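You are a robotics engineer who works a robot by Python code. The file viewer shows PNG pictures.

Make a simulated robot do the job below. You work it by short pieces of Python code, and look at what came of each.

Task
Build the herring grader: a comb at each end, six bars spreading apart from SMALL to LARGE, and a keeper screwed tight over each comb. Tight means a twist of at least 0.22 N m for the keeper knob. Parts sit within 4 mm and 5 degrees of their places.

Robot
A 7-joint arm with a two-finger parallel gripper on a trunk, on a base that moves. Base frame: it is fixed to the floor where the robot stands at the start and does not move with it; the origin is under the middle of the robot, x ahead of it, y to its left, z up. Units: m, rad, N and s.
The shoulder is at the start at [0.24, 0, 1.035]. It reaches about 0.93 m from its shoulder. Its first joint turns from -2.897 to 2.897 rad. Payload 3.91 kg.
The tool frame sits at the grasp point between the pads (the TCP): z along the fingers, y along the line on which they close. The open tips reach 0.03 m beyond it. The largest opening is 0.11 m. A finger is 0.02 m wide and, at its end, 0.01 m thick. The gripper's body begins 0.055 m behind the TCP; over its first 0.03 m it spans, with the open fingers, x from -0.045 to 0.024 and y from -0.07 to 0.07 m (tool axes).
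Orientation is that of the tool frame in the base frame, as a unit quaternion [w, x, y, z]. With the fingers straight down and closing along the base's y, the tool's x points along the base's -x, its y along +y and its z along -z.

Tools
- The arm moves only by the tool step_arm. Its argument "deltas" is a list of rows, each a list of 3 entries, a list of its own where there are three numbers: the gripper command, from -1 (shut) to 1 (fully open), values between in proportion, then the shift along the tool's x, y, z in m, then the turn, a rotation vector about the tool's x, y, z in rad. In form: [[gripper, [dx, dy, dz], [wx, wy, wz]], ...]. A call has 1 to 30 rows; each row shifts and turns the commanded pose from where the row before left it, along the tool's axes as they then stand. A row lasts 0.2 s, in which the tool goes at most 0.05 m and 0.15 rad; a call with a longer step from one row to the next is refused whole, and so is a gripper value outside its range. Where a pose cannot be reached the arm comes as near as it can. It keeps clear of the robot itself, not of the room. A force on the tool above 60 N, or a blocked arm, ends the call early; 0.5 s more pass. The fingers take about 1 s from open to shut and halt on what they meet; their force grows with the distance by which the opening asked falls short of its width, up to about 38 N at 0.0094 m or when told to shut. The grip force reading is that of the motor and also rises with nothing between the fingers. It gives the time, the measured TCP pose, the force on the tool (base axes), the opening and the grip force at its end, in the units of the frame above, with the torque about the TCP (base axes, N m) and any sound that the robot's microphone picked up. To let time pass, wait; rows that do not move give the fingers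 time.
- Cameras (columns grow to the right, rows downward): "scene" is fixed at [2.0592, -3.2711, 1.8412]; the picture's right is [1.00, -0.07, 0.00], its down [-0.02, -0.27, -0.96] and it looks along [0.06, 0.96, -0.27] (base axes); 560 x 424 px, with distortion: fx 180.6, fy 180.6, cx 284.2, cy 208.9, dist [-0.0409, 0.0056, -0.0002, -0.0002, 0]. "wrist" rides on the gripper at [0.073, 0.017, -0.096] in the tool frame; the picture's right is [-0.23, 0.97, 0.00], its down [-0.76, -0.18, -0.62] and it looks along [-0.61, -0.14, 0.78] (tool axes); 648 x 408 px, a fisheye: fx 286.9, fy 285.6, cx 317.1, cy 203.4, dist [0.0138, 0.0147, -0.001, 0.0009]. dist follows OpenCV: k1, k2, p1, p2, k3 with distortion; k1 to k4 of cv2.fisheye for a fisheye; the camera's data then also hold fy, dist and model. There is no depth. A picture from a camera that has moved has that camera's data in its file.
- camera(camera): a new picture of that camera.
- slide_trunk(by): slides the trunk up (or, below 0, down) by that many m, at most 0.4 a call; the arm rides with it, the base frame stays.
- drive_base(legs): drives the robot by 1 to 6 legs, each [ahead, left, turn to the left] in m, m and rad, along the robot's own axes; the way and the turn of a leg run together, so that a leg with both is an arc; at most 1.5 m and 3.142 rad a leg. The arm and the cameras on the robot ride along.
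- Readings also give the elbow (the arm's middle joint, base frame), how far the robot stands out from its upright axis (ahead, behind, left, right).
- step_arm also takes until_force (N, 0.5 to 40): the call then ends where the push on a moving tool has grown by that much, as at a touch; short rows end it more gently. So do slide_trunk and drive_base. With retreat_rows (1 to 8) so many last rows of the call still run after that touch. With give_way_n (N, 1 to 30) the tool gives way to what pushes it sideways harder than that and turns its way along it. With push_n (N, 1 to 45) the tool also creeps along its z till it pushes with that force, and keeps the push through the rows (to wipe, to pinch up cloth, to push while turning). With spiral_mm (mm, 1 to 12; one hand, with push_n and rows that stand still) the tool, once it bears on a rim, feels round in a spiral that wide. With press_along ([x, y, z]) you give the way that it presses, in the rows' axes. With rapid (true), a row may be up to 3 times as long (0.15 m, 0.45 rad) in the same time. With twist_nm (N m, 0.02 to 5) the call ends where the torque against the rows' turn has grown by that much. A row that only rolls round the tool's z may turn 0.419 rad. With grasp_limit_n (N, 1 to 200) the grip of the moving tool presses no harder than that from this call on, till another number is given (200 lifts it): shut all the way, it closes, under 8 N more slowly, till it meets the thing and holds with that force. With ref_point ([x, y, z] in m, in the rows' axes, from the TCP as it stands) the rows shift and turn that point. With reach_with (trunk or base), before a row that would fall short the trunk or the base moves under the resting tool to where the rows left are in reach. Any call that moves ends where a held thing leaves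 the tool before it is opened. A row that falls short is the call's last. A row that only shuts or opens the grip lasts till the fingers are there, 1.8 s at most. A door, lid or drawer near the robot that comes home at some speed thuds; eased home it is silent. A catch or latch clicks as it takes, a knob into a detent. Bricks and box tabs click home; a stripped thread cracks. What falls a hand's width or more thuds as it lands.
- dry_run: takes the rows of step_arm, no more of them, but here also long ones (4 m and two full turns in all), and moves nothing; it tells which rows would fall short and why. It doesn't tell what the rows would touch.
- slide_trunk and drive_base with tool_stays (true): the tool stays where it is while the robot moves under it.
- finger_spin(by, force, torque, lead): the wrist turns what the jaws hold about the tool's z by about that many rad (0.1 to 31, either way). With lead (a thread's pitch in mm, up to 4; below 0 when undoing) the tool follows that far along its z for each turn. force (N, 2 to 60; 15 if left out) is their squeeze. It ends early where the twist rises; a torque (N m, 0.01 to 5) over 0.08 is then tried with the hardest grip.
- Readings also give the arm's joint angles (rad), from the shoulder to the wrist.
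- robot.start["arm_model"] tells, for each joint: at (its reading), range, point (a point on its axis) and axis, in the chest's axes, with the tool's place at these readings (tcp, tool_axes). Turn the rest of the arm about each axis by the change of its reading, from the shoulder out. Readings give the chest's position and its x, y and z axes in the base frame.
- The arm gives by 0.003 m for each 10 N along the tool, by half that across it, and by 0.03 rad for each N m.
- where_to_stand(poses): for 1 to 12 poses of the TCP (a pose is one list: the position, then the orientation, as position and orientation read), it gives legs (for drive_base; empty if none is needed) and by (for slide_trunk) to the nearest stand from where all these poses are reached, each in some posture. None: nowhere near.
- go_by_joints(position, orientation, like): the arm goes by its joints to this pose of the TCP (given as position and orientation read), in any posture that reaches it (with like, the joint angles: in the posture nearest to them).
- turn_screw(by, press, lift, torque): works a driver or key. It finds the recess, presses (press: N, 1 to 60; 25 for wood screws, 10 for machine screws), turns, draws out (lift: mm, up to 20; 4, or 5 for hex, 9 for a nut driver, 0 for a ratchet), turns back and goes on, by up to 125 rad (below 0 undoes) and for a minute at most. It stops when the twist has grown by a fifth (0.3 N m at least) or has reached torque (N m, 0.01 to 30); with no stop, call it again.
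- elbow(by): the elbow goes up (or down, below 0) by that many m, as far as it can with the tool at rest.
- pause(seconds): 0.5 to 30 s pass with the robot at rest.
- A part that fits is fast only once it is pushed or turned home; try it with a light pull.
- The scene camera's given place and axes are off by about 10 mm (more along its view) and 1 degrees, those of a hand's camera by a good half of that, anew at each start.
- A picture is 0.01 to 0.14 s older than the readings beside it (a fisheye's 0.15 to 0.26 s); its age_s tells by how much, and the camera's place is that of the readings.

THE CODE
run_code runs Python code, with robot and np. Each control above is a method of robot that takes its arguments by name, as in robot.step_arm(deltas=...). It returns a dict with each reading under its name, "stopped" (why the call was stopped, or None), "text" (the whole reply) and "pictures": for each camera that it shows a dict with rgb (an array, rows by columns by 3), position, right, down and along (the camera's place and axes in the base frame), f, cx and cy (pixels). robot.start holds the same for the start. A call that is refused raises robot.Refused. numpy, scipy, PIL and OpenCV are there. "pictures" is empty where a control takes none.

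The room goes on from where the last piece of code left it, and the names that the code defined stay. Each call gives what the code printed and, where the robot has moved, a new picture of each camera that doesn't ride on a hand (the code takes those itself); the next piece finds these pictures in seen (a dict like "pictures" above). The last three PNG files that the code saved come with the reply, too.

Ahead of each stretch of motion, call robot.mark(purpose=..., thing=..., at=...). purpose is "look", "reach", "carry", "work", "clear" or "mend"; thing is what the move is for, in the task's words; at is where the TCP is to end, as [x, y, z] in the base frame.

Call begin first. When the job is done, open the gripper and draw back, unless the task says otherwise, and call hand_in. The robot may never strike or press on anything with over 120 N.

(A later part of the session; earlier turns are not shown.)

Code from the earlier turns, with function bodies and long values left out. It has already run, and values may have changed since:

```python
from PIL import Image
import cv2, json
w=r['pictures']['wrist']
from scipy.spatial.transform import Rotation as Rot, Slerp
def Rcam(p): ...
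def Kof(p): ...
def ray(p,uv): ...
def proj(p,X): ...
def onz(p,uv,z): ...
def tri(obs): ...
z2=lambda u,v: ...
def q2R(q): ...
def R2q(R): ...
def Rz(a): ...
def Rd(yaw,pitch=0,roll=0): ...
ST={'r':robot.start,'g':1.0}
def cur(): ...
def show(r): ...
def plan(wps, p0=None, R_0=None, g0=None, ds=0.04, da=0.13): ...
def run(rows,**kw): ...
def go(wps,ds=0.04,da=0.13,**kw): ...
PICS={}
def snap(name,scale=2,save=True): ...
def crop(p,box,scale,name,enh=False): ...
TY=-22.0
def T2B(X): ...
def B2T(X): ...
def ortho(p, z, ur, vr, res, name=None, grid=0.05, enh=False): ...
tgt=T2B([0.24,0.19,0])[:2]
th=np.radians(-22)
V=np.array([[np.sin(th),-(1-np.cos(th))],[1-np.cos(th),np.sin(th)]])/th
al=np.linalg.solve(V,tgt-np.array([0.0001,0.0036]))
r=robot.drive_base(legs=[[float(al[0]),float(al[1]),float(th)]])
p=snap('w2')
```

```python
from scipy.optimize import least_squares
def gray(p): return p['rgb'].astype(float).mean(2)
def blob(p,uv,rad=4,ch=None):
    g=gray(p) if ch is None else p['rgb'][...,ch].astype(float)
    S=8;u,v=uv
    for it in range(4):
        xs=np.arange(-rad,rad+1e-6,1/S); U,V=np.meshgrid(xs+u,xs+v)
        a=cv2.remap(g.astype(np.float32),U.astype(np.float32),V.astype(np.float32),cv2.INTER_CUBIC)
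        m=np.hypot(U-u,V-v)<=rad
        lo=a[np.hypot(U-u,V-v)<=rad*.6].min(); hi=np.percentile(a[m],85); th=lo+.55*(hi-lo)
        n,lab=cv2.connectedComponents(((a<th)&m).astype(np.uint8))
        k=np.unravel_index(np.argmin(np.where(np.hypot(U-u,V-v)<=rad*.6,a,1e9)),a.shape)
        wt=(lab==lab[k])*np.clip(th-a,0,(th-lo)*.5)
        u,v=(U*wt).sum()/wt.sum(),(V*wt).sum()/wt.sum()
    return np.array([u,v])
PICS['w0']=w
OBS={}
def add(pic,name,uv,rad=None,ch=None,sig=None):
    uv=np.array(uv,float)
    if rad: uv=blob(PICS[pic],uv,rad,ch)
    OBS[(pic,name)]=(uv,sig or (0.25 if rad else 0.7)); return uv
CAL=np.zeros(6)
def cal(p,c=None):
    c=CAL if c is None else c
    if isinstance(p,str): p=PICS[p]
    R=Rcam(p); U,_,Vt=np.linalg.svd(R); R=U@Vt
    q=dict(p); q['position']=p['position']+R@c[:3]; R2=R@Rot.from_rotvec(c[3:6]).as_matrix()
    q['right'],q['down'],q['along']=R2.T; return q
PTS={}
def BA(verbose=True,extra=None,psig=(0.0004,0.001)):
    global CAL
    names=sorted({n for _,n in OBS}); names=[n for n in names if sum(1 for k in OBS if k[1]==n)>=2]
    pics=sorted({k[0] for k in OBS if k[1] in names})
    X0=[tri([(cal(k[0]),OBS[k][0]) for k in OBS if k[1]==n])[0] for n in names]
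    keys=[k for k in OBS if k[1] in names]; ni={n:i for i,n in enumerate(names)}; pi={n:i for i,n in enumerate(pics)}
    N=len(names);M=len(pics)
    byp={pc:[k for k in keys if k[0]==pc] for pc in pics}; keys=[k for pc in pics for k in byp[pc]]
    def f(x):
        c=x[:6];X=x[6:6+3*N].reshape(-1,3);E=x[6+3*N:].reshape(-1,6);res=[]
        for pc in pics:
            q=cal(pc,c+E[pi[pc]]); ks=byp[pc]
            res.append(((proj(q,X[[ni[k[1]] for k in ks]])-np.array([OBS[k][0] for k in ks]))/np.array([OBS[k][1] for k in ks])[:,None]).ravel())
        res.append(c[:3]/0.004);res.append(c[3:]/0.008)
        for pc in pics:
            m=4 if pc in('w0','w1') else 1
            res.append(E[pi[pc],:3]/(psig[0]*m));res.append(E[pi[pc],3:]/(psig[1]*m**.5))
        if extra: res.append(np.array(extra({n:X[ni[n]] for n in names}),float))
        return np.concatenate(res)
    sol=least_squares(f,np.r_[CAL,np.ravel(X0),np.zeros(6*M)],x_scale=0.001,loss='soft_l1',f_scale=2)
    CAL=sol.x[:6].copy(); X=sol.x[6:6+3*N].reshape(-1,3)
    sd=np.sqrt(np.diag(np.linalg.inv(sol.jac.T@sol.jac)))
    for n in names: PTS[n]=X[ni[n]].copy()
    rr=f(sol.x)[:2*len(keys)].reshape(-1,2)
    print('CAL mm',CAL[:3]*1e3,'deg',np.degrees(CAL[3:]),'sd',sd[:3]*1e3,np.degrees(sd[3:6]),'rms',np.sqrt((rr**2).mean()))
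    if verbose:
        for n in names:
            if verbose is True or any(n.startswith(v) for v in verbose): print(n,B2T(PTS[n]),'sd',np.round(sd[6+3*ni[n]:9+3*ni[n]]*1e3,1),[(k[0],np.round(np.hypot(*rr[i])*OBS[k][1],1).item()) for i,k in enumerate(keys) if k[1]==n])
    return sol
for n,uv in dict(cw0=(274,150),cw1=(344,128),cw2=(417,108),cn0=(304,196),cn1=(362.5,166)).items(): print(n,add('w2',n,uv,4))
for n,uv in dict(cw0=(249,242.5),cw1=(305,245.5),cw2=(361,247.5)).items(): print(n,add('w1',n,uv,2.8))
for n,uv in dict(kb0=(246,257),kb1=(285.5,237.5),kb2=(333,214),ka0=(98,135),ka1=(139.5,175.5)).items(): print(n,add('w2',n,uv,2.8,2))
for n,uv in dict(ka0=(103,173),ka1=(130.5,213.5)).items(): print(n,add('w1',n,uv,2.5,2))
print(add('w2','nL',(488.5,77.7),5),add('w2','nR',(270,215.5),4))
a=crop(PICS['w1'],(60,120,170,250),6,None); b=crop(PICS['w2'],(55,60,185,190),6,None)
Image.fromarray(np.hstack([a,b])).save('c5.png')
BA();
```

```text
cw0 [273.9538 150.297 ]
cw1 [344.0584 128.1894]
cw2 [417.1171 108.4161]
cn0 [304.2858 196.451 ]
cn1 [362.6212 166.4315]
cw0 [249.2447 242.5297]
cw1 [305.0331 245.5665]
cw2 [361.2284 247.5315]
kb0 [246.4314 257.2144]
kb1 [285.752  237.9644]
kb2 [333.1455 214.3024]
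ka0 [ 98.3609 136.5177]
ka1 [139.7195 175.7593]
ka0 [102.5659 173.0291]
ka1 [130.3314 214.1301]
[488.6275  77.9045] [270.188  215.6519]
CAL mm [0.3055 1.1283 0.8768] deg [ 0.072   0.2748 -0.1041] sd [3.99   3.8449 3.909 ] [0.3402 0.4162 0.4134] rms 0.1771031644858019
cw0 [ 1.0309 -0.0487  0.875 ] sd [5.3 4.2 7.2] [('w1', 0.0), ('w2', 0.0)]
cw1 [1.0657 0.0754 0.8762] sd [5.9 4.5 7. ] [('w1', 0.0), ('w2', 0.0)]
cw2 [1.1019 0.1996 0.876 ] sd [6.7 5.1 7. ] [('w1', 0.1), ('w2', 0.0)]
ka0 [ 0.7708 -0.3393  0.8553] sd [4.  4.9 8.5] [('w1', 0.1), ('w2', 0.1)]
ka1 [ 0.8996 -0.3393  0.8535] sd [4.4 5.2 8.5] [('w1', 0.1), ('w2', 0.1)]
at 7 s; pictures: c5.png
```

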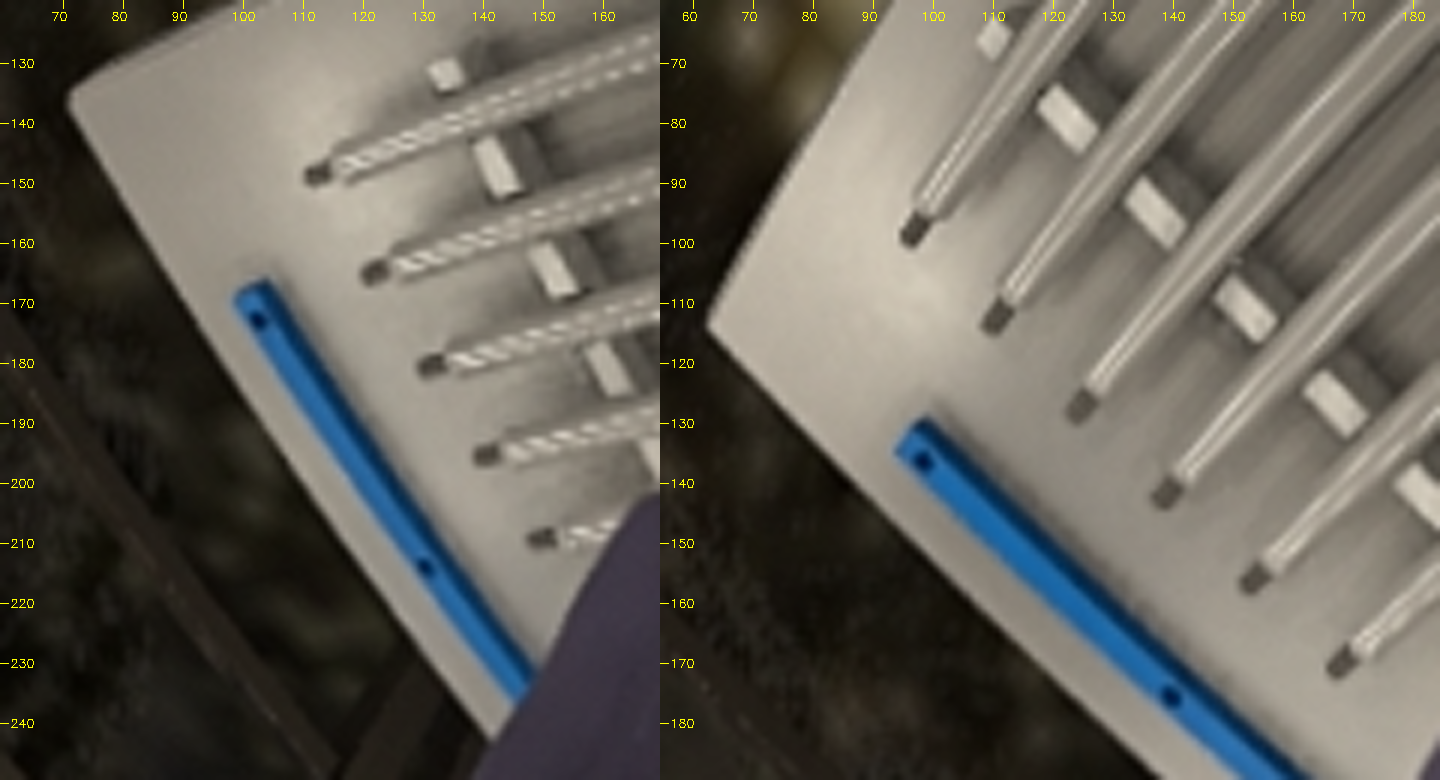

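```python
def RT(yaw,pitch=0,roll=0): return Rd(yaw+TY,pitch,roll)
def G(wd): return float(np.clip(wd/0.11*2-1,-1,1))
def L(X): return [float(x) for x in X]
def tpose():
    p,R=cur(); Rt=Rz(TY).T@R; yaw=np.degrees(np.arctan2(-Rt[1,0],-Rt[0,0]))
    return B2T(p),round(yaw,2),np.round(np.degrees(Rt[:2,2]),2)
def dry(wps,**kw):
    rows=plan(wps,**kw); 
    print(len(rows),robot.dry_run(deltas=rows[:30])['text'])
wps=[(T2B([1.055,0.040,1.05]),RT(74),G(0.06))]
dry(wps+[(T2B([1.0657,0.0754,0.88]),RT(74),G(0.06))])
robot.mark(purpose='reach',thing='wide comb',at=L(T2B([1.0657,0.0754,0.885])))
go(wps); print(tpose())
snap('w3');
```

```text
18 every row is in reach
t 9.8 p [0.9937, -0.3578, 1.0518] q [0.0, -0.437, 0.899, 0.002] F [0.4, 0.5, -0.5] T [0.0, -0.02, -0.02] w 0.0605 ff 0.0 stop None
   joints [-0.454, 1.852, 1.621, 1.374, 1.285, 1.581, 0.937] elbow [0.8641, -0.0212, 1.2444] base [0.2955, 0.0833, -0.385] trunk [-0.661, 0.022]
(array([1.0554, 0.0405, 1.0518]), np.float64(73.85), array([-0.17,  0.15]))
at 10 s; pictures: scene, w3.png
```

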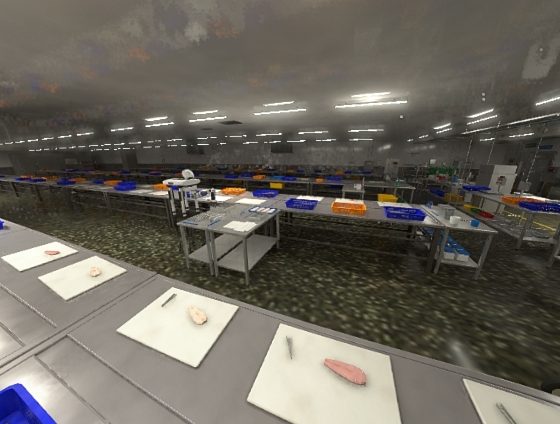

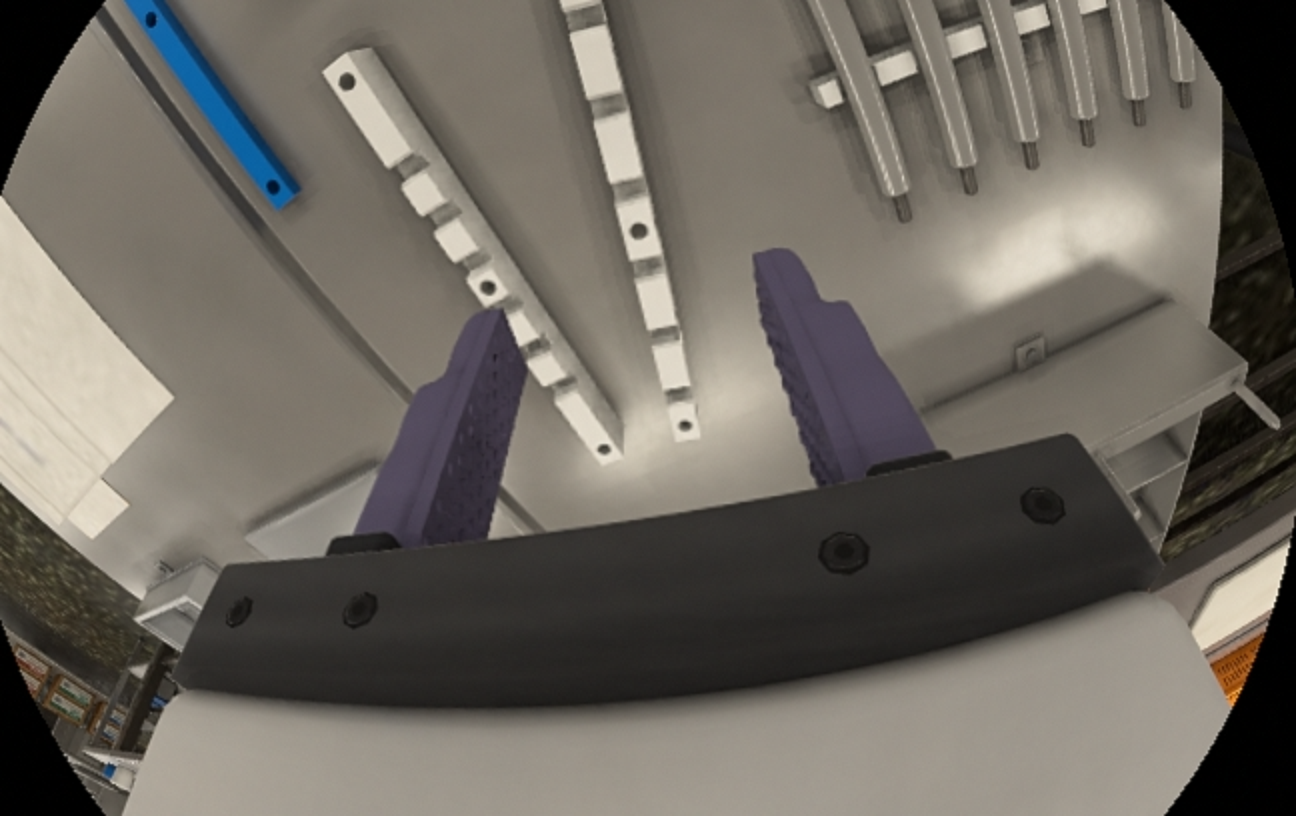

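```python
for n,uv,rd in [('cw1',(319.5,115),7),('cw2',(342.3,212.5),5),('cn0',(173.3,40.5),7),('cn1',(243.8,143.6),6),('cn2',(301.7,224.5),4.5)]: print(n,add('w3',n,uv,rd))
for n,uv,rd in [('kb1',(75,9.5),5),('kb2',(136,93.5),5)]: print(n,add('w3',n,uv,rd,2))
BA();
crop(PICS['w3'],(150,0,370,240),5,'c6');
crop(PICS['w3'],(400,0,648,240),5,'c7',True);
```

```text
cw1 [318.927 115.021]
cw2 [342.1852 212.2274]
cn0 [173.1616  40.4982]
cn1 [243.6298 143.3754]
cn2 [301.5754 224.152 ]
kb1 [75.1544  9.4863]
kb2 [136.1394  93.1014]
CAL mm [-0.3621  4.4233  3.3407] deg [-0.0096  0.1903  0.126 ] sd [2.0745 3.1686 3.7382] [0.163  0.2904 0.3104] rms 0.20059612258420628
cn0 [ 1.1487 -0.0708  0.873 ] sd [2.4 3.1 8. ] [('w2', 0.1), ('w3', 0.1)]
cn1 [1.153  0.0594 0.8772] sd [1.8 1.1 6.1] [('w2', 0.2), ('w3', 0.1)]
cw0 [ 1.0336 -0.0516  0.8764] sd [1.4 1.6 6. ] [('w1', 0.1), ('w2', 0.0)]
cw1 [1.0689 0.072  0.8777] sd [1.  0.8 5.7] [('w1', 0.0), ('w2', 0.1), ('w3', 0.0)]
cw2 [1.1051 0.1958 0.8783] sd [1.4 1.1 5.4] [('w1', 0.1), ('w2', 0.1), ('w3', 0.0)]
ka0 [ 0.7728 -0.3409  0.8557] sd [2.9 3.7 6.7] [('w1', 0.1), ('w2', 0.1)]
ka1 [ 0.9015 -0.3415  0.8542] sd [2.7 3.7 6.8] [('w1', 0.1), ('w2', 0.1)]
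kb1 [ 1.2387 -0.1943  0.8454] sd [ 7.  13.3 17. ] [('w2', 0.0), ('w3', 0.0)]
kb2 [ 1.2371 -0.0593  0.8512] sd [3.5 3.2 8. ] [('w2', 0.0), ('w3', 0.0)]
at 10 s; pictures: c6.png, c7.png
```

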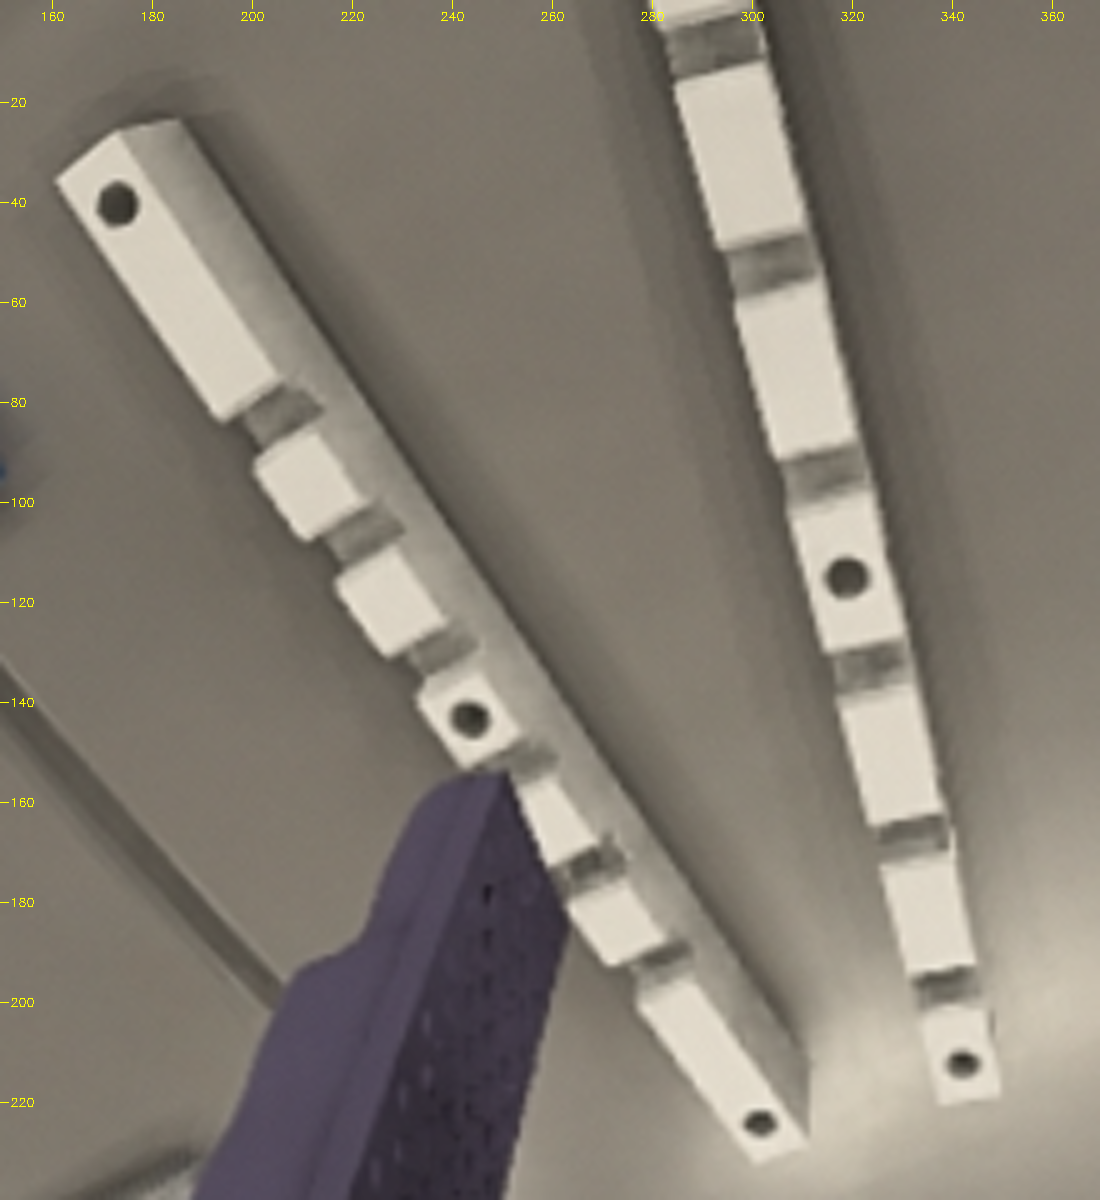

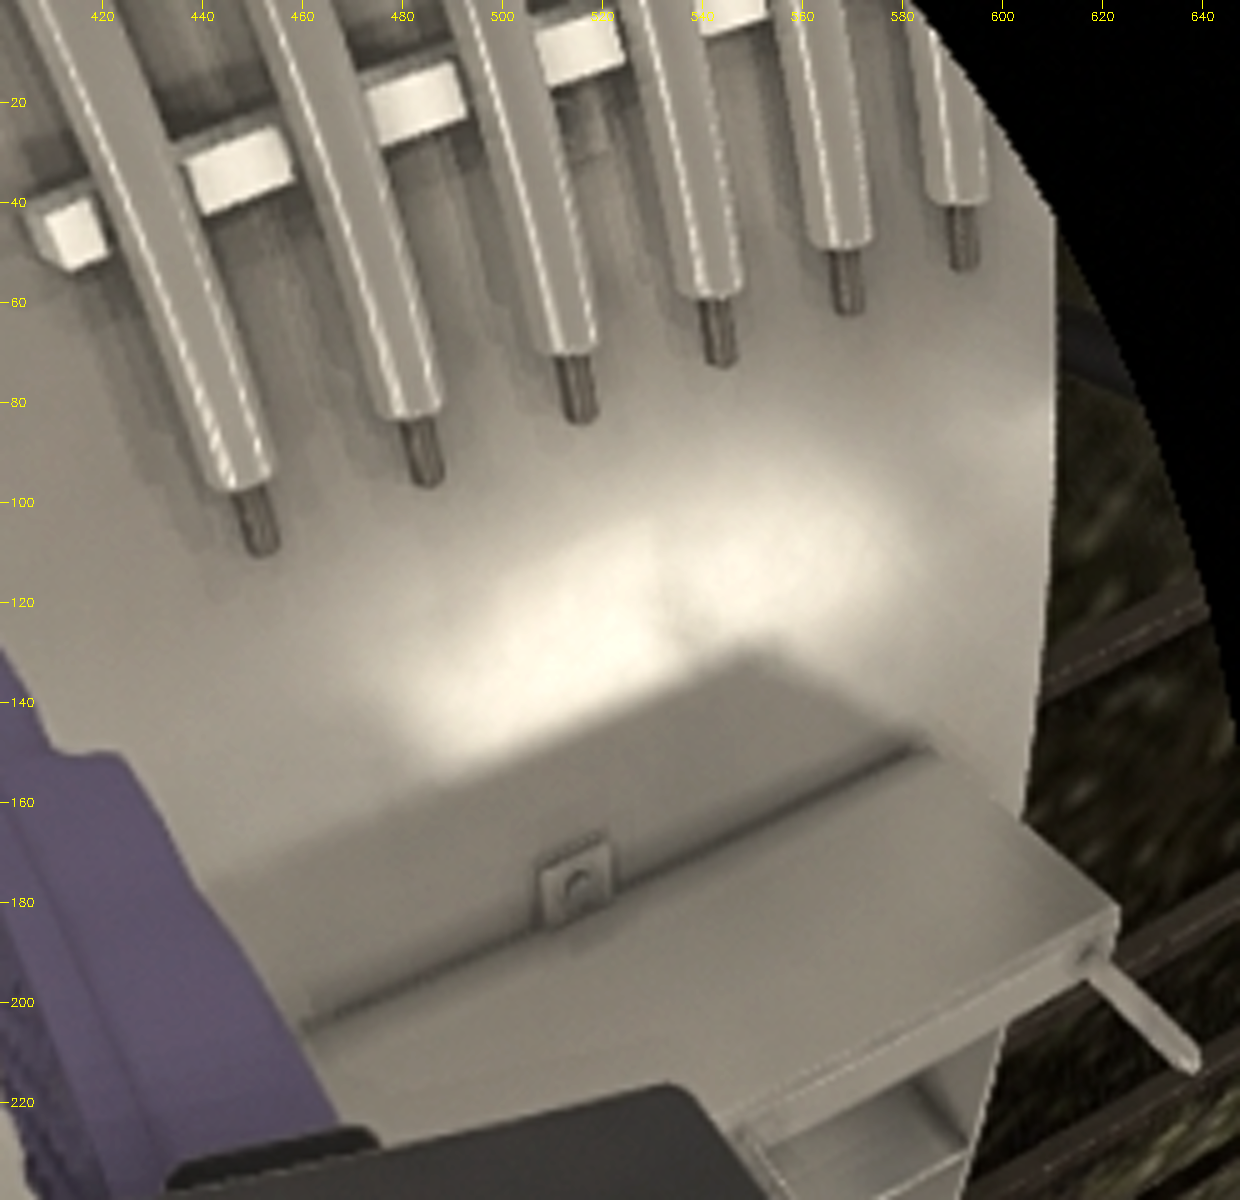

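```python
def yawof(a,b): d=B2T(b)-B2T(a); return float(np.degrees(np.arctan2(d[1],d[0])))
yw=yawof(PTS['cw0'],PTS['cw2']); c=PTS['cw1'].copy(); print(yw)
go([([c[0],c[1],0.935],RT(yw),G(0.045))]); print(tpose())
snap('w4');
print(proj(cal('w4'),[PTS['cw1']]))
```

```text
73.88771567641349
t 11.0 p [1.0178, -0.3345, 0.9362] q [0.001, -0.438, 0.899, -0.003] F [0.3, -0.6, -0.1] T [-0.01, -0.02, -0.02] w 0.0451 ff 0.0 stop None
   joints [-0.496, 1.7, 1.74, 1.396, 1.415, 1.422, 0.972] elbow [0.8771, -0.0053, 1.1865] base [0.2956, 0.0833, -0.385] trunk [-0.661, 0.022]
(array([1.069 , 0.0711, 0.9362]), np.float64(73.95), array([ 0.33, -0.15]))
[[318.9    132.2764]]
at 11 s; pictures: scene, w4.png
```

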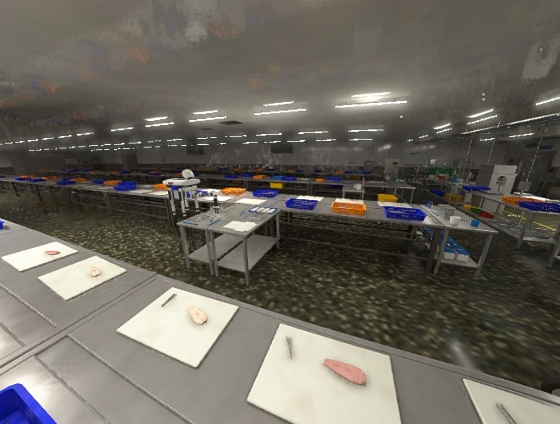

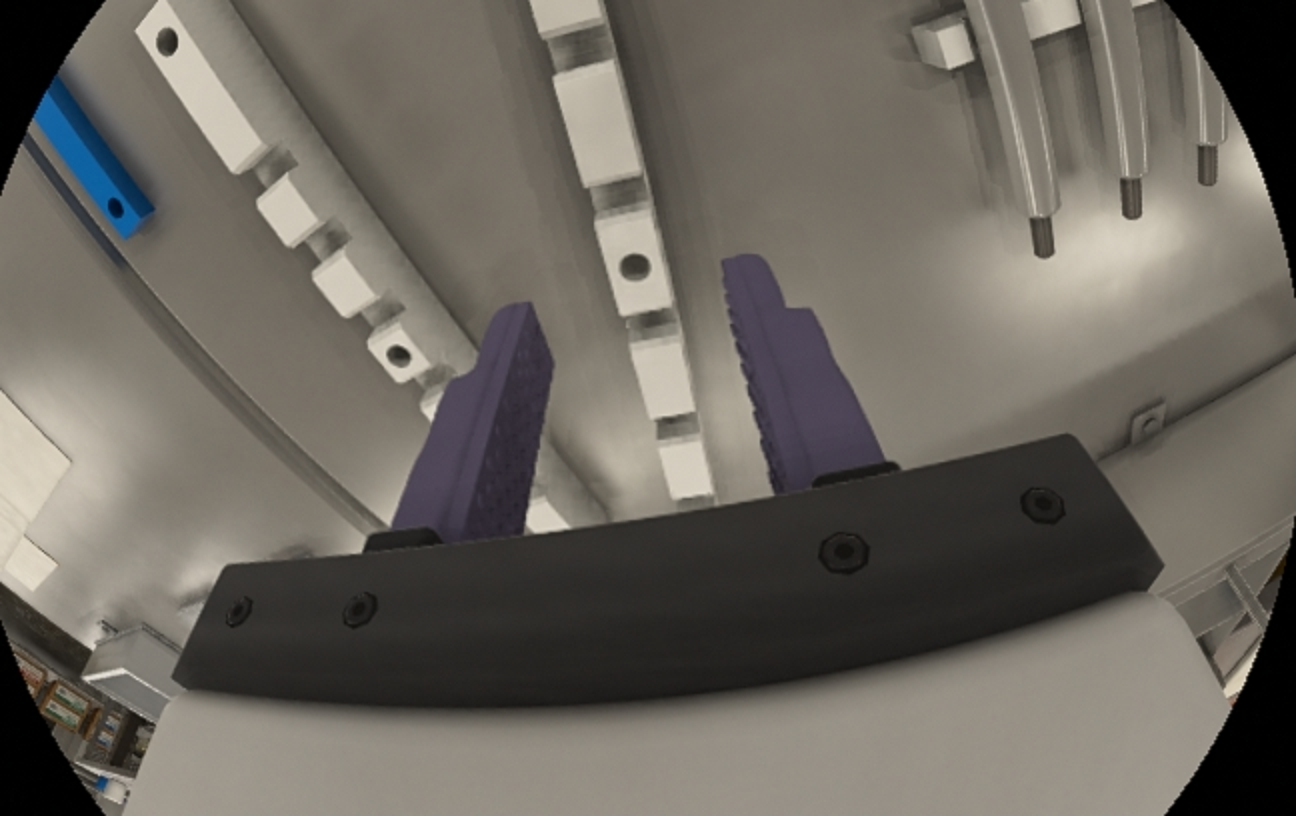

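```python
for n,uv,rd in [('cw1',(317.5,133.5),11),('cn0',(83.5,20.5),9),('cn1',(199.5,177.5),9)]: print(n,add('w4',n,uv,rd))
print(add('w4','kb2',(57.5,104),7,2))
BA();
def toolcam(c=None):
    # camera in the tool frame, averaged over pictures
    P=[];Q=[]
    for k in PICS:
        if 'tcp' in PICS[k]:
            t,R=PICS[k]['tcp']; q=cal(k,c); P.append(R.T@(q['position']-t)); Q.append(R.T@Rcam(q))
    q=dict(PICS['w1']); q['position']=np.mean(P,0); Rm=Rot.from_matrix(np.array(Q)).mean().as_matrix(); q['right'],q['down'],q['along']=Rm.T
    return q
tc=toolcam(); print(tc['position'],toolcam(np.zeros(6))['position'])
ims=[]
for k,wd,box in [('w2',.1101,(180,150,240,210)),('w3',.0605,(220,140,280,200)),('w4',.0451,(230,135,290,195)),('w2',.1101,(410,100,470,160)),('w3',.0605,(360,110,420,170)),('w4',.0451,(345,110,405,170))]:
    im=crop(PICS[k],box,8,None)
    for sx in(-1,1):
        for sy in(-1,1):
            for t_,col in((tc,(255,0,0)),(toolcam(np.zeros(6)),(0,255,0))):
                u,v=proj(t_,[sx*.01,sy*wd/2,.03])[0]; cv2.circle(im,(int((u-box[0]+.5)*8),int((v-box[1]+.5)*8)),3,col,-1)
    ims.append(im)
Image.fromarray(np.vstack([np.hstack(ims[:3]),np.hstack(ims[3:])])).save('c8.png')
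```

```text
cw1 [317.0371 132.8999]
cn0 [83.329  20.6539]
cn1 [198.9551 177.2364]
[ 57.3517 103.4973]
CAL mm [1.134  4.0534 2.7656] deg [-0.1699 -0.0243  0.0545] sd [1.349  2.9785 3.5736] [0.1258 0.2198 0.29  ] rms 0.31763504935466663
cn0 [ 1.1467 -0.0697  0.8783] sd [1.5 1.3 4.7] [('w2', 0.0), ('w3', 0.2), ('w4', 0.1)]
cn1 [1.1522 0.0589 0.8796] sd [1.2 1.  4.7] [('w2', 0.1), ('w3', 0.2), ('w4', 0.1)]
cw0 [ 1.0334 -0.0519  0.8788] sd [1.3 1.5 5. ] [('w1', 0.1), ('w2', 0.1)]
cw1 [1.0686 0.0715 0.8798] sd [0.9 0.7 4.6] [('w1', 0.1), ('w2', 0.1), ('w3', 0.1), ('w4', 0.1)]
cw2 [1.1048 0.1949 0.8802] sd [1.  0.8 4.6] [('w1', 0.1), ('w2', 0.1), ('w3', 0.1)]
ka0 [ 0.7727 -0.3409  0.8587] sd [2.5 3.6 5.5] [('w1', 0.1), ('w2', 0.1)]
ka1 [ 0.9012 -0.3415  0.8574] sd [2.4 3.5 5.5] [('w1', 0.1), ('w2', 0.1)]
kb1 [ 1.2298 -0.1871  0.859 ] sd [4.2 6.7 9.3] [('w2', 0.1), ('w3', 0.0)]
kb2 [ 1.2333 -0.0583  0.8579] sd [1.9 1.5 4.8] [('w2', 0.1), ('w3', 0.1), ('w4', 0.1)]
[ 0.0679  0.0177 -0.0954] [ 0.0729  0.0177 -0.095 ]
at 11 s; pictures: c8.png
```

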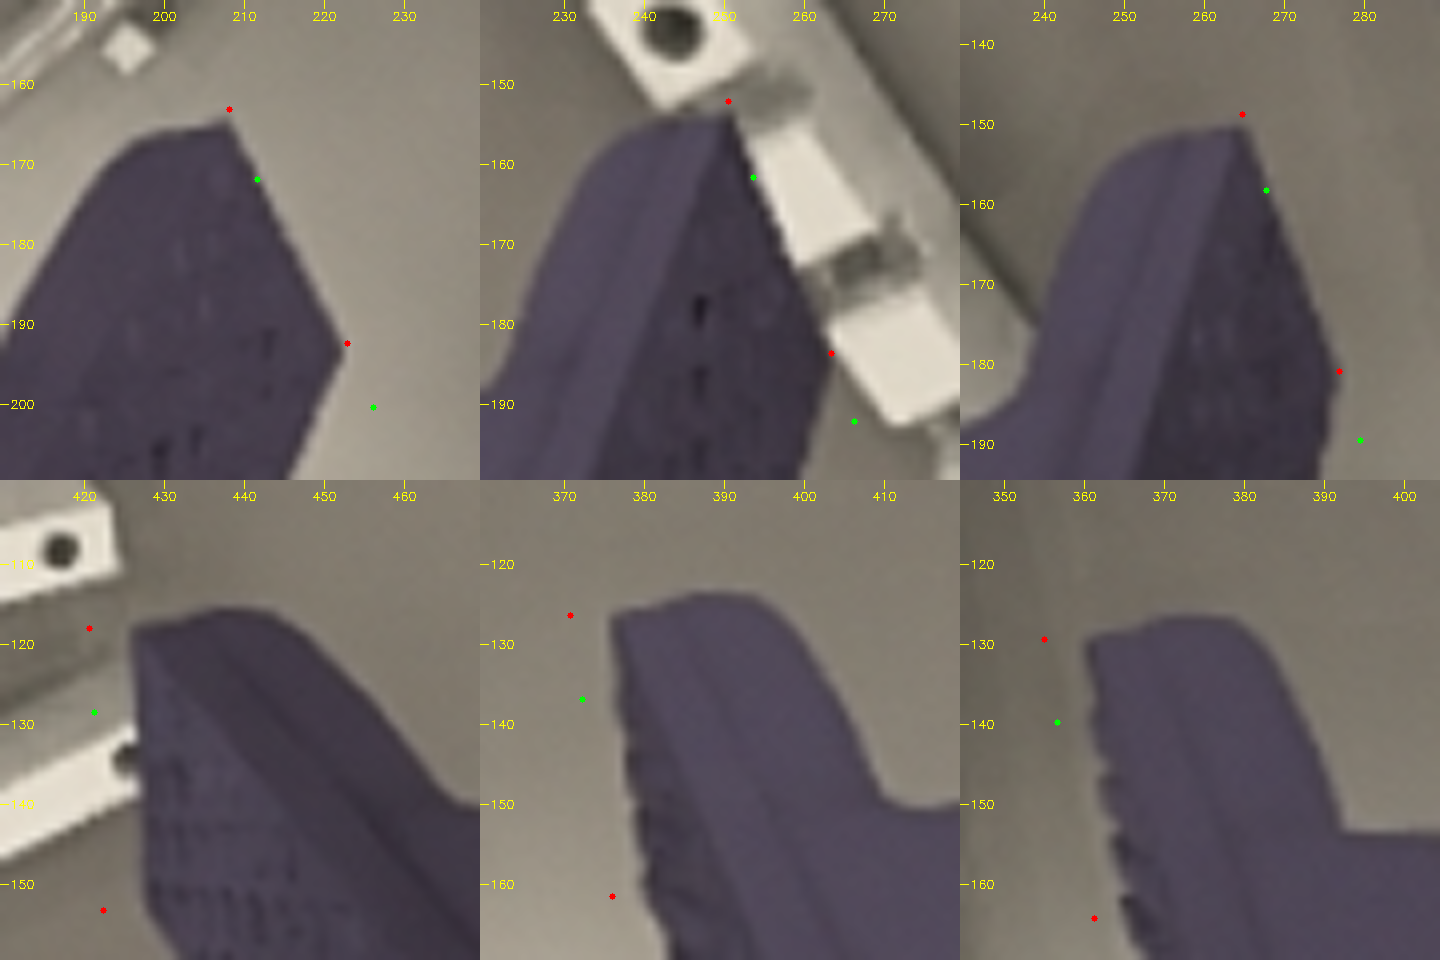

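```python
for k in PICS:
    if 'tcp' in PICS[k]:
        t,R=PICS[k]['tcp']; print(k,R.T@(PICS[k]['position']-t),(R.T@Rcam(PICS[k])).ravel())
TC0=toolcam(np.zeros(6))
FING=[(.1101,1,-1,(207.8,164.7)),(.1101,-1,-1,(222.3,193.2)),(.1101,1,1,(425.8,118.2)),(.1101,-1,1,(427.8,152.5)),(.0605,1,-1,(250.6,153.7)),(.0605,-1,-1,(263.3,184)),(.0605,1,1,(375.7,126.6)),(.0451,1,-1,(264.8,150.3)),(.0451,-1,-1,(276.8,181.5)),(.0451,1,1,(360,129.5))]
FP=np.array([0.001,0.01,0.03,0,0])
EPS={}
def BA(verbose=True,extra=None,psig=(0.0004,0.001)):
    global CAL,FP
    names=sorted({n for _,n in OBS}); names=[n for n in names if sum(1 for k in OBS if k[1]==n)>=2]
    pics=sorted({k[0] for k in OBS if k[1] in names})
    X0=[tri([(cal(k[0]),OBS[k][0]) for k in OBS if k[1]==n])[0] for n in names]
    keys=[k for k in OBS if k[1] in names]; ni={n:i for i,n in enumerate(names)}; pi={n:i for i,n in enumerate(pics)}
    N=len(names);M=len(pics)
    byp={pc:[k for k in keys if k[0]==pc] for pc in pics}; keys=[k for pc in pics for k in byp[pc]]
    base={pc:cal(pc,np.zeros(6)) for pc in pics}
    idx={pc:[ni[k[1]] for k in byp[pc]] for pc in pics}; uvs={pc:np.array([OBS[k][0] for k in byp[pc]]) for pc in pics}; sg={pc:np.array([OBS[k][1] for k in byp[pc]])[:,None] for pc in pics}
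    def f(x):
        c=x[:6];X=x[6:6+3*N].reshape(-1,3);E=x[6+3*N:-5].reshape(-1,6);fp=x[-5:];res=[]
        for pc in pics:
            res.append(((proj(cal(base[pc],c+E[pi[pc]]),X[idx[pc]])-uvs[pc])/sg[pc]).ravel())
        res.append(c[:3]/0.004);res.append(c[3:]/0.008)
        for pc in pics:
            m=3 if pc in('w0','w1') else 1
            res.append(E[pi[pc],:3]/(psig[0]*m));res.append(E[pi[pc],3:]/(psig[1]*m**.5))
        q=cal(TC0,c)
        res.append(((proj(q,[[sx*fp[1]+fp[3],sy*(wd/2+fp[0])+fp[4],fp[2]] for wd,sx,sy,_ in FING])-np.array([a[3] for a in FING]))/0.6).ravel())
        res.append((fp-[0.001,0.01,0.03,0,0])/[0.001,0.001,0.001,0.0005,0.0005])
        if extra: res.append(np.array(extra({n:X[ni[n]] for n in names}),float))
        return np.concatenate(res)
    sol=least_squares(f,np.r_[CAL,np.ravel(X0),np.zeros(6*M),FP],x_scale=0.001,loss='soft_l1',f_scale=2,max_nfev=40)
    CAL=sol.x[:6].copy(); X=sol.x[6:6+3*N].reshape(-1,3); FP=sol.x[-5:].copy()
    for pc,e in zip(pics,sol.x[6+3*N:-5].reshape(-1,6)): EPS[pc]=e.copy()
    sd=np.sqrt(np.diag(np.linalg.inv(sol.jac.T@sol.jac)))
    for n in names: PTS[n]=X[ni[n]].copy()
    rr=f(sol.x)[:2*len(keys)].reshape(-1,2)
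    print('CAL mm',CAL[:3]*1e3,'deg',np.degrees(CAL[3:]),'sd',sd[:3]*1e3,np.degrees(sd[3:6]),'rms',np.sqrt((rr**2).mean()),'FP',FP)
    if verbose:
        for n in names:
            if verbose is True or any(n.startswith(v) for v in verbose): print(n,B2T(PTS[n]),'sd',np.round(sd[6+3*ni[n]:9+3*ni[n]]*1e3,1),[(k[0],np.round(np.hypot(*rr[i])*OBS[k][1],1).item()) for i,k in enumerate(keys) if k[1]==n])
    return sol
BA();
def cale(k): return cal(k,CAL+EPS.get(k,0))
zc=PTS['cw1'][2]
a=ortho(cale('w3'),zc,(1.0,1.2),(-0.1,0.23),0.00025,None,grid=0.02)
Image.fromarray(a).save('o3.png')
```

```text
w1 [ 0.0741  0.0195 -0.0955] [-0.2276 -0.7628 -0.6053  0.9737 -0.1779 -0.1423  0.0008 -0.6218  0.7833]
w2 [ 0.0733  0.0172 -0.0953] [-0.2281 -0.7613 -0.6069  0.9736 -0.1792 -0.1411 -0.0014 -0.6231  0.7822]
w3 [ 0.0721  0.0175 -0.0946] [-0.2283 -0.7614 -0.6068  0.9736 -0.178  -0.1428  0.0007 -0.6234  0.7819]
w4 [ 0.0722  0.0166 -0.0948] [-0.23   -0.7614 -0.606   0.9732 -0.1799 -0.1431  0.     -0.6228  0.7825]
CAL mm [-0.0992  3.7023  4.0333] deg [-0.132   0.0942  0.2181] sd [0.72   0.8006 1.166 ] [0.0987 0.1364 0.1201] rms 0.30588867439811984 FP [0.001  0.0097 0.0299 0.0001 0.0003]
cn0 [ 1.1473 -0.0698  0.8766] sd [0.9 1.  1.8] [('w2', 0.0), ('w3', 0.2), ('w4', 0.1)]
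cn1 [1.1529 0.0588 0.8779] sd [0.9 0.6 1.7] [('w2', 0.1), ('w3', 0.2), ('w4', 0.1)]
cw0 [ 1.0338 -0.0519  0.8768] sd [0.9 1.3 2.5] [('w1', 0.1), ('w2', 0.1)]
cw1 [1.0693 0.0716 0.8782] sd [0.6 0.5 1.5] [('w1', 0.1), ('w2', 0.0), ('w3', 0.1), ('w4', 0.1)]
cw2 [1.1056 0.1949 0.8788] sd [0.8 0.6 1.5] [('w1', 0.1), ('w2', 0.1), ('w3', 0.0)]
ka0 [ 0.7727 -0.3407  0.8556] sd [1.6 2.6 3. ] [('w1', 0.1), ('w2', 0.1)]
ka1 [ 0.9013 -0.3414  0.8543] sd [1.3 2.8 3.1] [('w1', 0.1), ('w2', 0.1)]
kb1 [ 1.2303 -0.1874  0.8567] sd [3.8 6.8 8.3] [('w2', 0.1), ('w3', 0.0)]
kb2 [ 1.2341 -0.0586  0.8557] sd [1.3 1.1 2. ] [('w2', 0.1), ('w3', 0.1), ('w4', 0.1)]
at 11 s; pictures: o3.png
```

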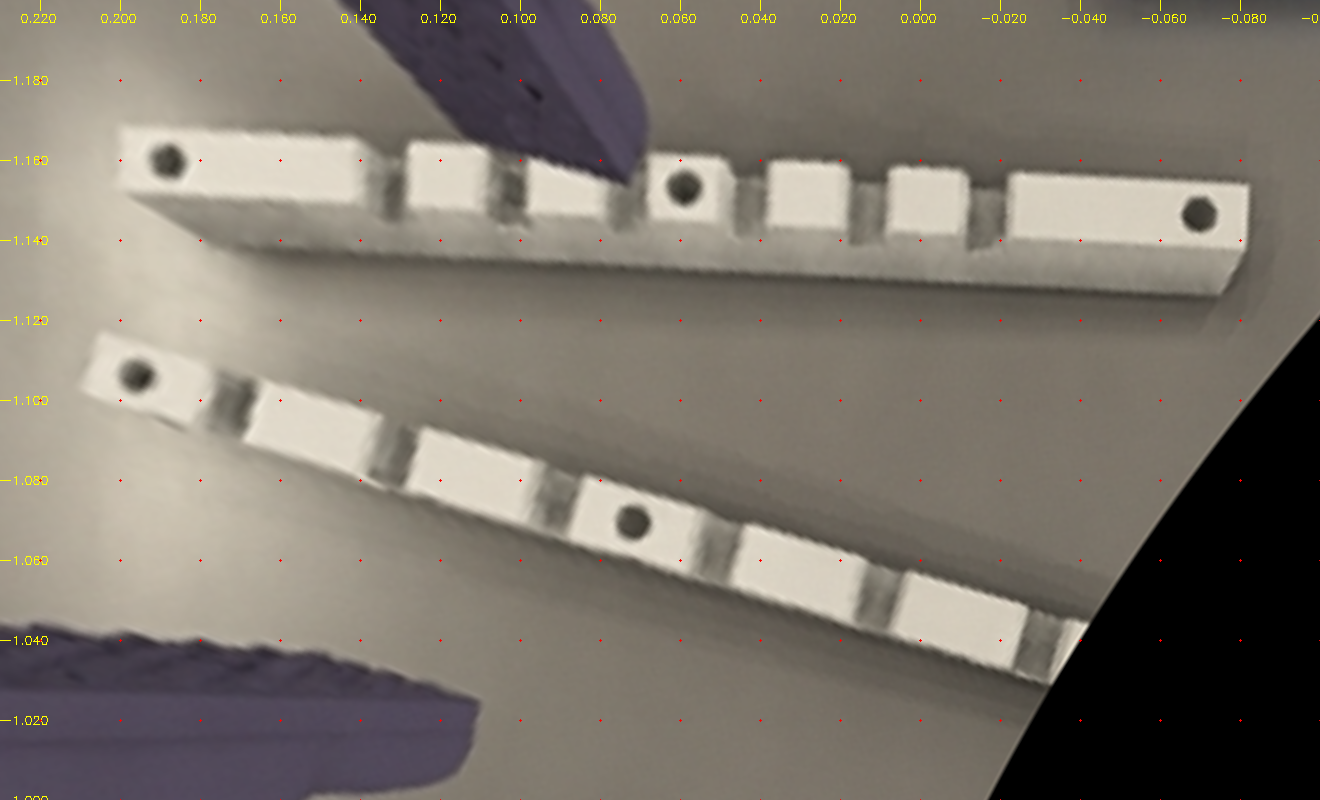

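```python
r=robot.camera(camera='wrist'); print(r['text'])
def snap(name,scale=2,save=True):
    r=robot.camera(camera='wrist'); p=r['pictures']['wrist']
    if 'position' in r: ST['r']={**ST['r'],**{k:v for k,v in r.items() if k!='pictures'}}
    p['tcp']=cur(); p['width']=ST['r']['width']; PICS[name]=p
    if save: Image.fromarray(p['rgb']).resize((648*scale,408*scale),Image.BICUBIC).save(name+'.png')
    return p
if 'position' in r:
    ST['r']={**ST['r'],**{k:v for k,v in r.items() if k!='pictures'}}
t,R=cur(); print(R.T@(r['pictures']['wrist']['position']-t))
yw=yawof(PTS['cw0'],PTS['cw2']); c=PTS['cw1'].copy()
rows=plan([([c[0],c[1],0.885],RT(yw),G(0.04),0.02)])+[[-1,[0,0,0],[0,0,0]]]
run(rows); print(tpose())
snap('w5'); print(tpose())
```

```text
taken
[ 0.0722  0.0166 -0.0948]
t 12.6 p [1.0184, -0.3352, 0.8858] q [0.001, -0.435, 0.9, 0.001] F [-1.0, -0.4, -0.1] T [0.01, 0.03, 0.01] w 0.0157 ff 38.5 stop None
   joints [-0.48, 1.634, 1.794, 1.374, 1.463, 1.368, 0.976] elbow [0.8766, -0.0113, 1.1612] base [0.2955, 0.0833, -0.385] trunk [-0.661, 0.022]
(array([1.0698, 0.0707, 0.8858]), np.float64(73.59), array([-0.01,  0.16]))
(array([1.0698, 0.0707, 0.8858]), np.float64(73.59), array([-0.01,  0.16]))
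at 13 s; pictures: scene, w5.png
```

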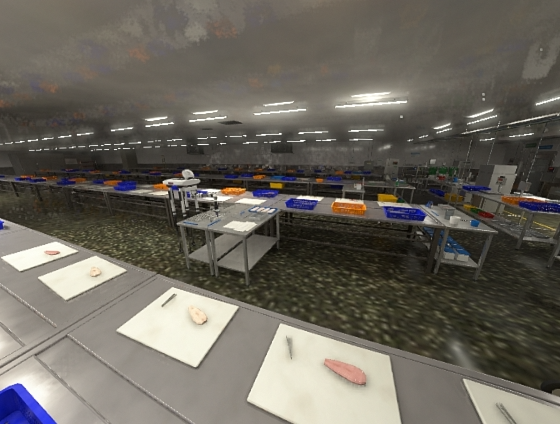

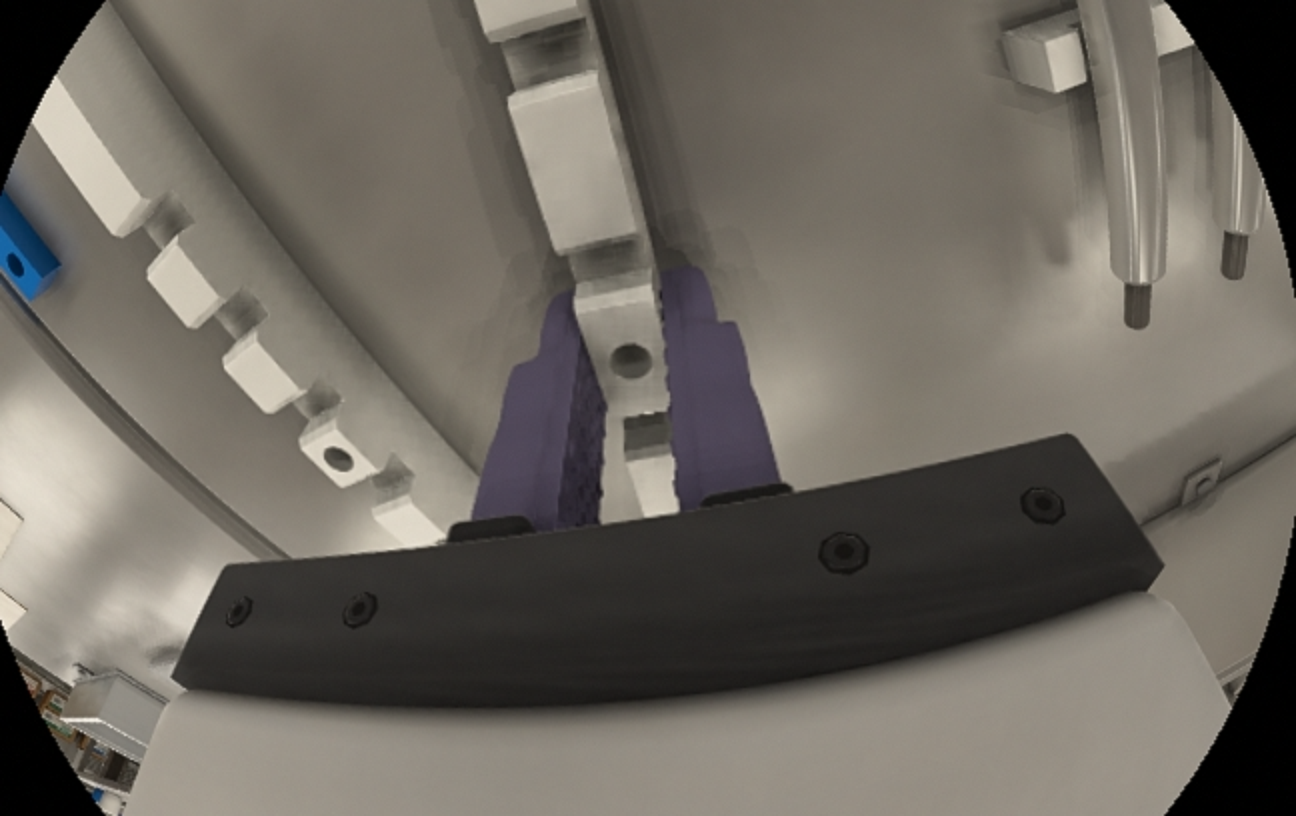

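```python
print(add('w5','cn1',(169,229),10),add('w5','kb2',(7.5,132),7,2))
for nm,obs in dict(near_base=[('w1',(407.5,87.5)),('w3',(617,191.5))],near_tip=[('w1',(420,97)),('w3',(638.5,213))],far_base=[('w1',(414.5,225)),('w2',(461.5,22.5))],far_tip=[('w1',(419.5,239)),('w2',(479.5,24.5))],bolt=[('w1',(388.5,143)),('w3',(515.5,177)),('w4',(574.5,211.5))],corner=[('w1',(143/2-.5,272/2)),('w2',(62,113.5))]).items():
    X,e=tri([(cale(k),uv) for k,uv in obs]); print(nm,B2T(X),e)
crop(PICS['w0'],(540,215,648,300),10,'c9',True);
```

```text
[168.7391 229.048 ] [  7.2942 132.1708]
near_base [0.7373 0.3062 0.9405] [array([0.8, 0.5]), array([ 0.2, -0.9])]
near_tip [0.7366 0.3087 0.9857] [array([0., 0.]), array([ 0., -0.])]
far_base [0.9937 0.3017 0.9467] [array([-0.8, -0.2]), array([ 1.2, -0.2])]
far_tip [0.9944 0.3042 0.9847] [array([0.7, 0.2]), array([-1.1,  0.1])]
bolt [0.8654 0.2824 0.854 ] [array([-0. , -0.1]), array([-0. , -0.3]), array([-0. ,  0.5])]
corner [ 0.6618 -0.3874  0.8414] [array([-0.2,  0.1]), array([ 0.2, -0.2])]
at 13 s; pictures: c9.png
```

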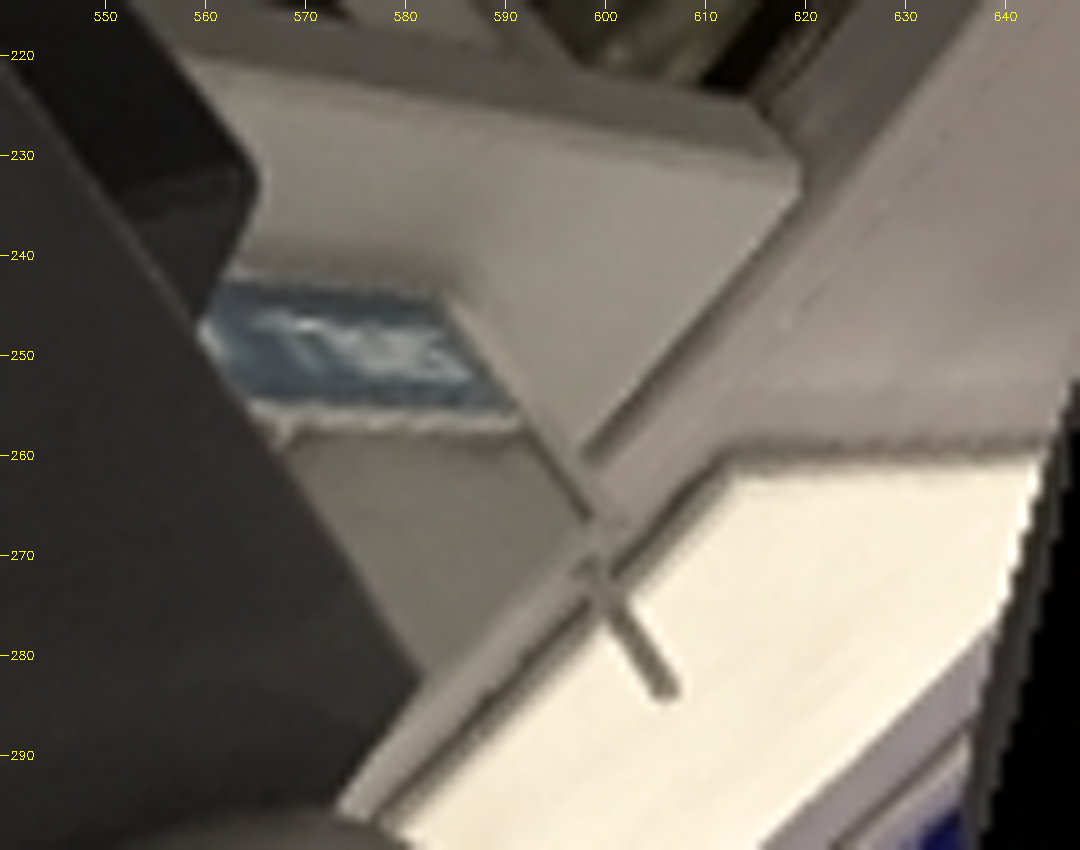

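```python
def toolcam(c=None):
    P=[];Q=[]
    for k in PICS:
        if 'tcp' in PICS[k]:
            t,R=PICS[k]['tcp']; q=cal(k,c); P.append(R.T@(q['position']-t)); Q.append(R.T@Rcam(q))
    q=dict(PICS['w1']); q['position']=np.median(P,0); Rm=Rot.from_matrix(np.array(Q)).mean().as_matrix(); q['right'],q['down'],q['along']=Rm.T
    return q
def predict(pos,R,X):
    return proj(toolcam(),(np.array(X)-pos)@R)
pinsL=T2B([[u,.305,z] for u in(.737,.865,.994) for z in(.94,.986)])
pinsS=T2B([[u,.675,z] for u in(.742,.87,.999) for z in(.96,1.006)])
im=np.ascontiguousarray(cv2.resize(PICS['w5']['rgb'],None,fx=2,fy=2))
for (pt,yw_),col in zip([([.90,.20,1.10],45),([.87,.24,1.10],35),([.865,.305,1.06],0)],[(255,0,0),(0,255,0),(0,255,255)]):
    for P in(pinsL,pinsS):
        uv=predict(T2B(pt),RT(yw_),P)*2
        for i in range(3): cv2.line(im,tuple(uv[2*i].astype(int)),tuple(uv[2*i+1].astype(int)),col,3)
Image.fromarray(im).save('pv.png')
dry([(T2B([1.06,.08,.97]),None,-1),(T2B([.90,.20,1.10]),RT(45),-1),(T2B([.865,.305,1.06]),RT(0),-1),(T2B([.865,.305,.98]),RT(0),-1)])
```

```text
18 every row is in reach
at 13 s; pictures: scene, pv.png
```

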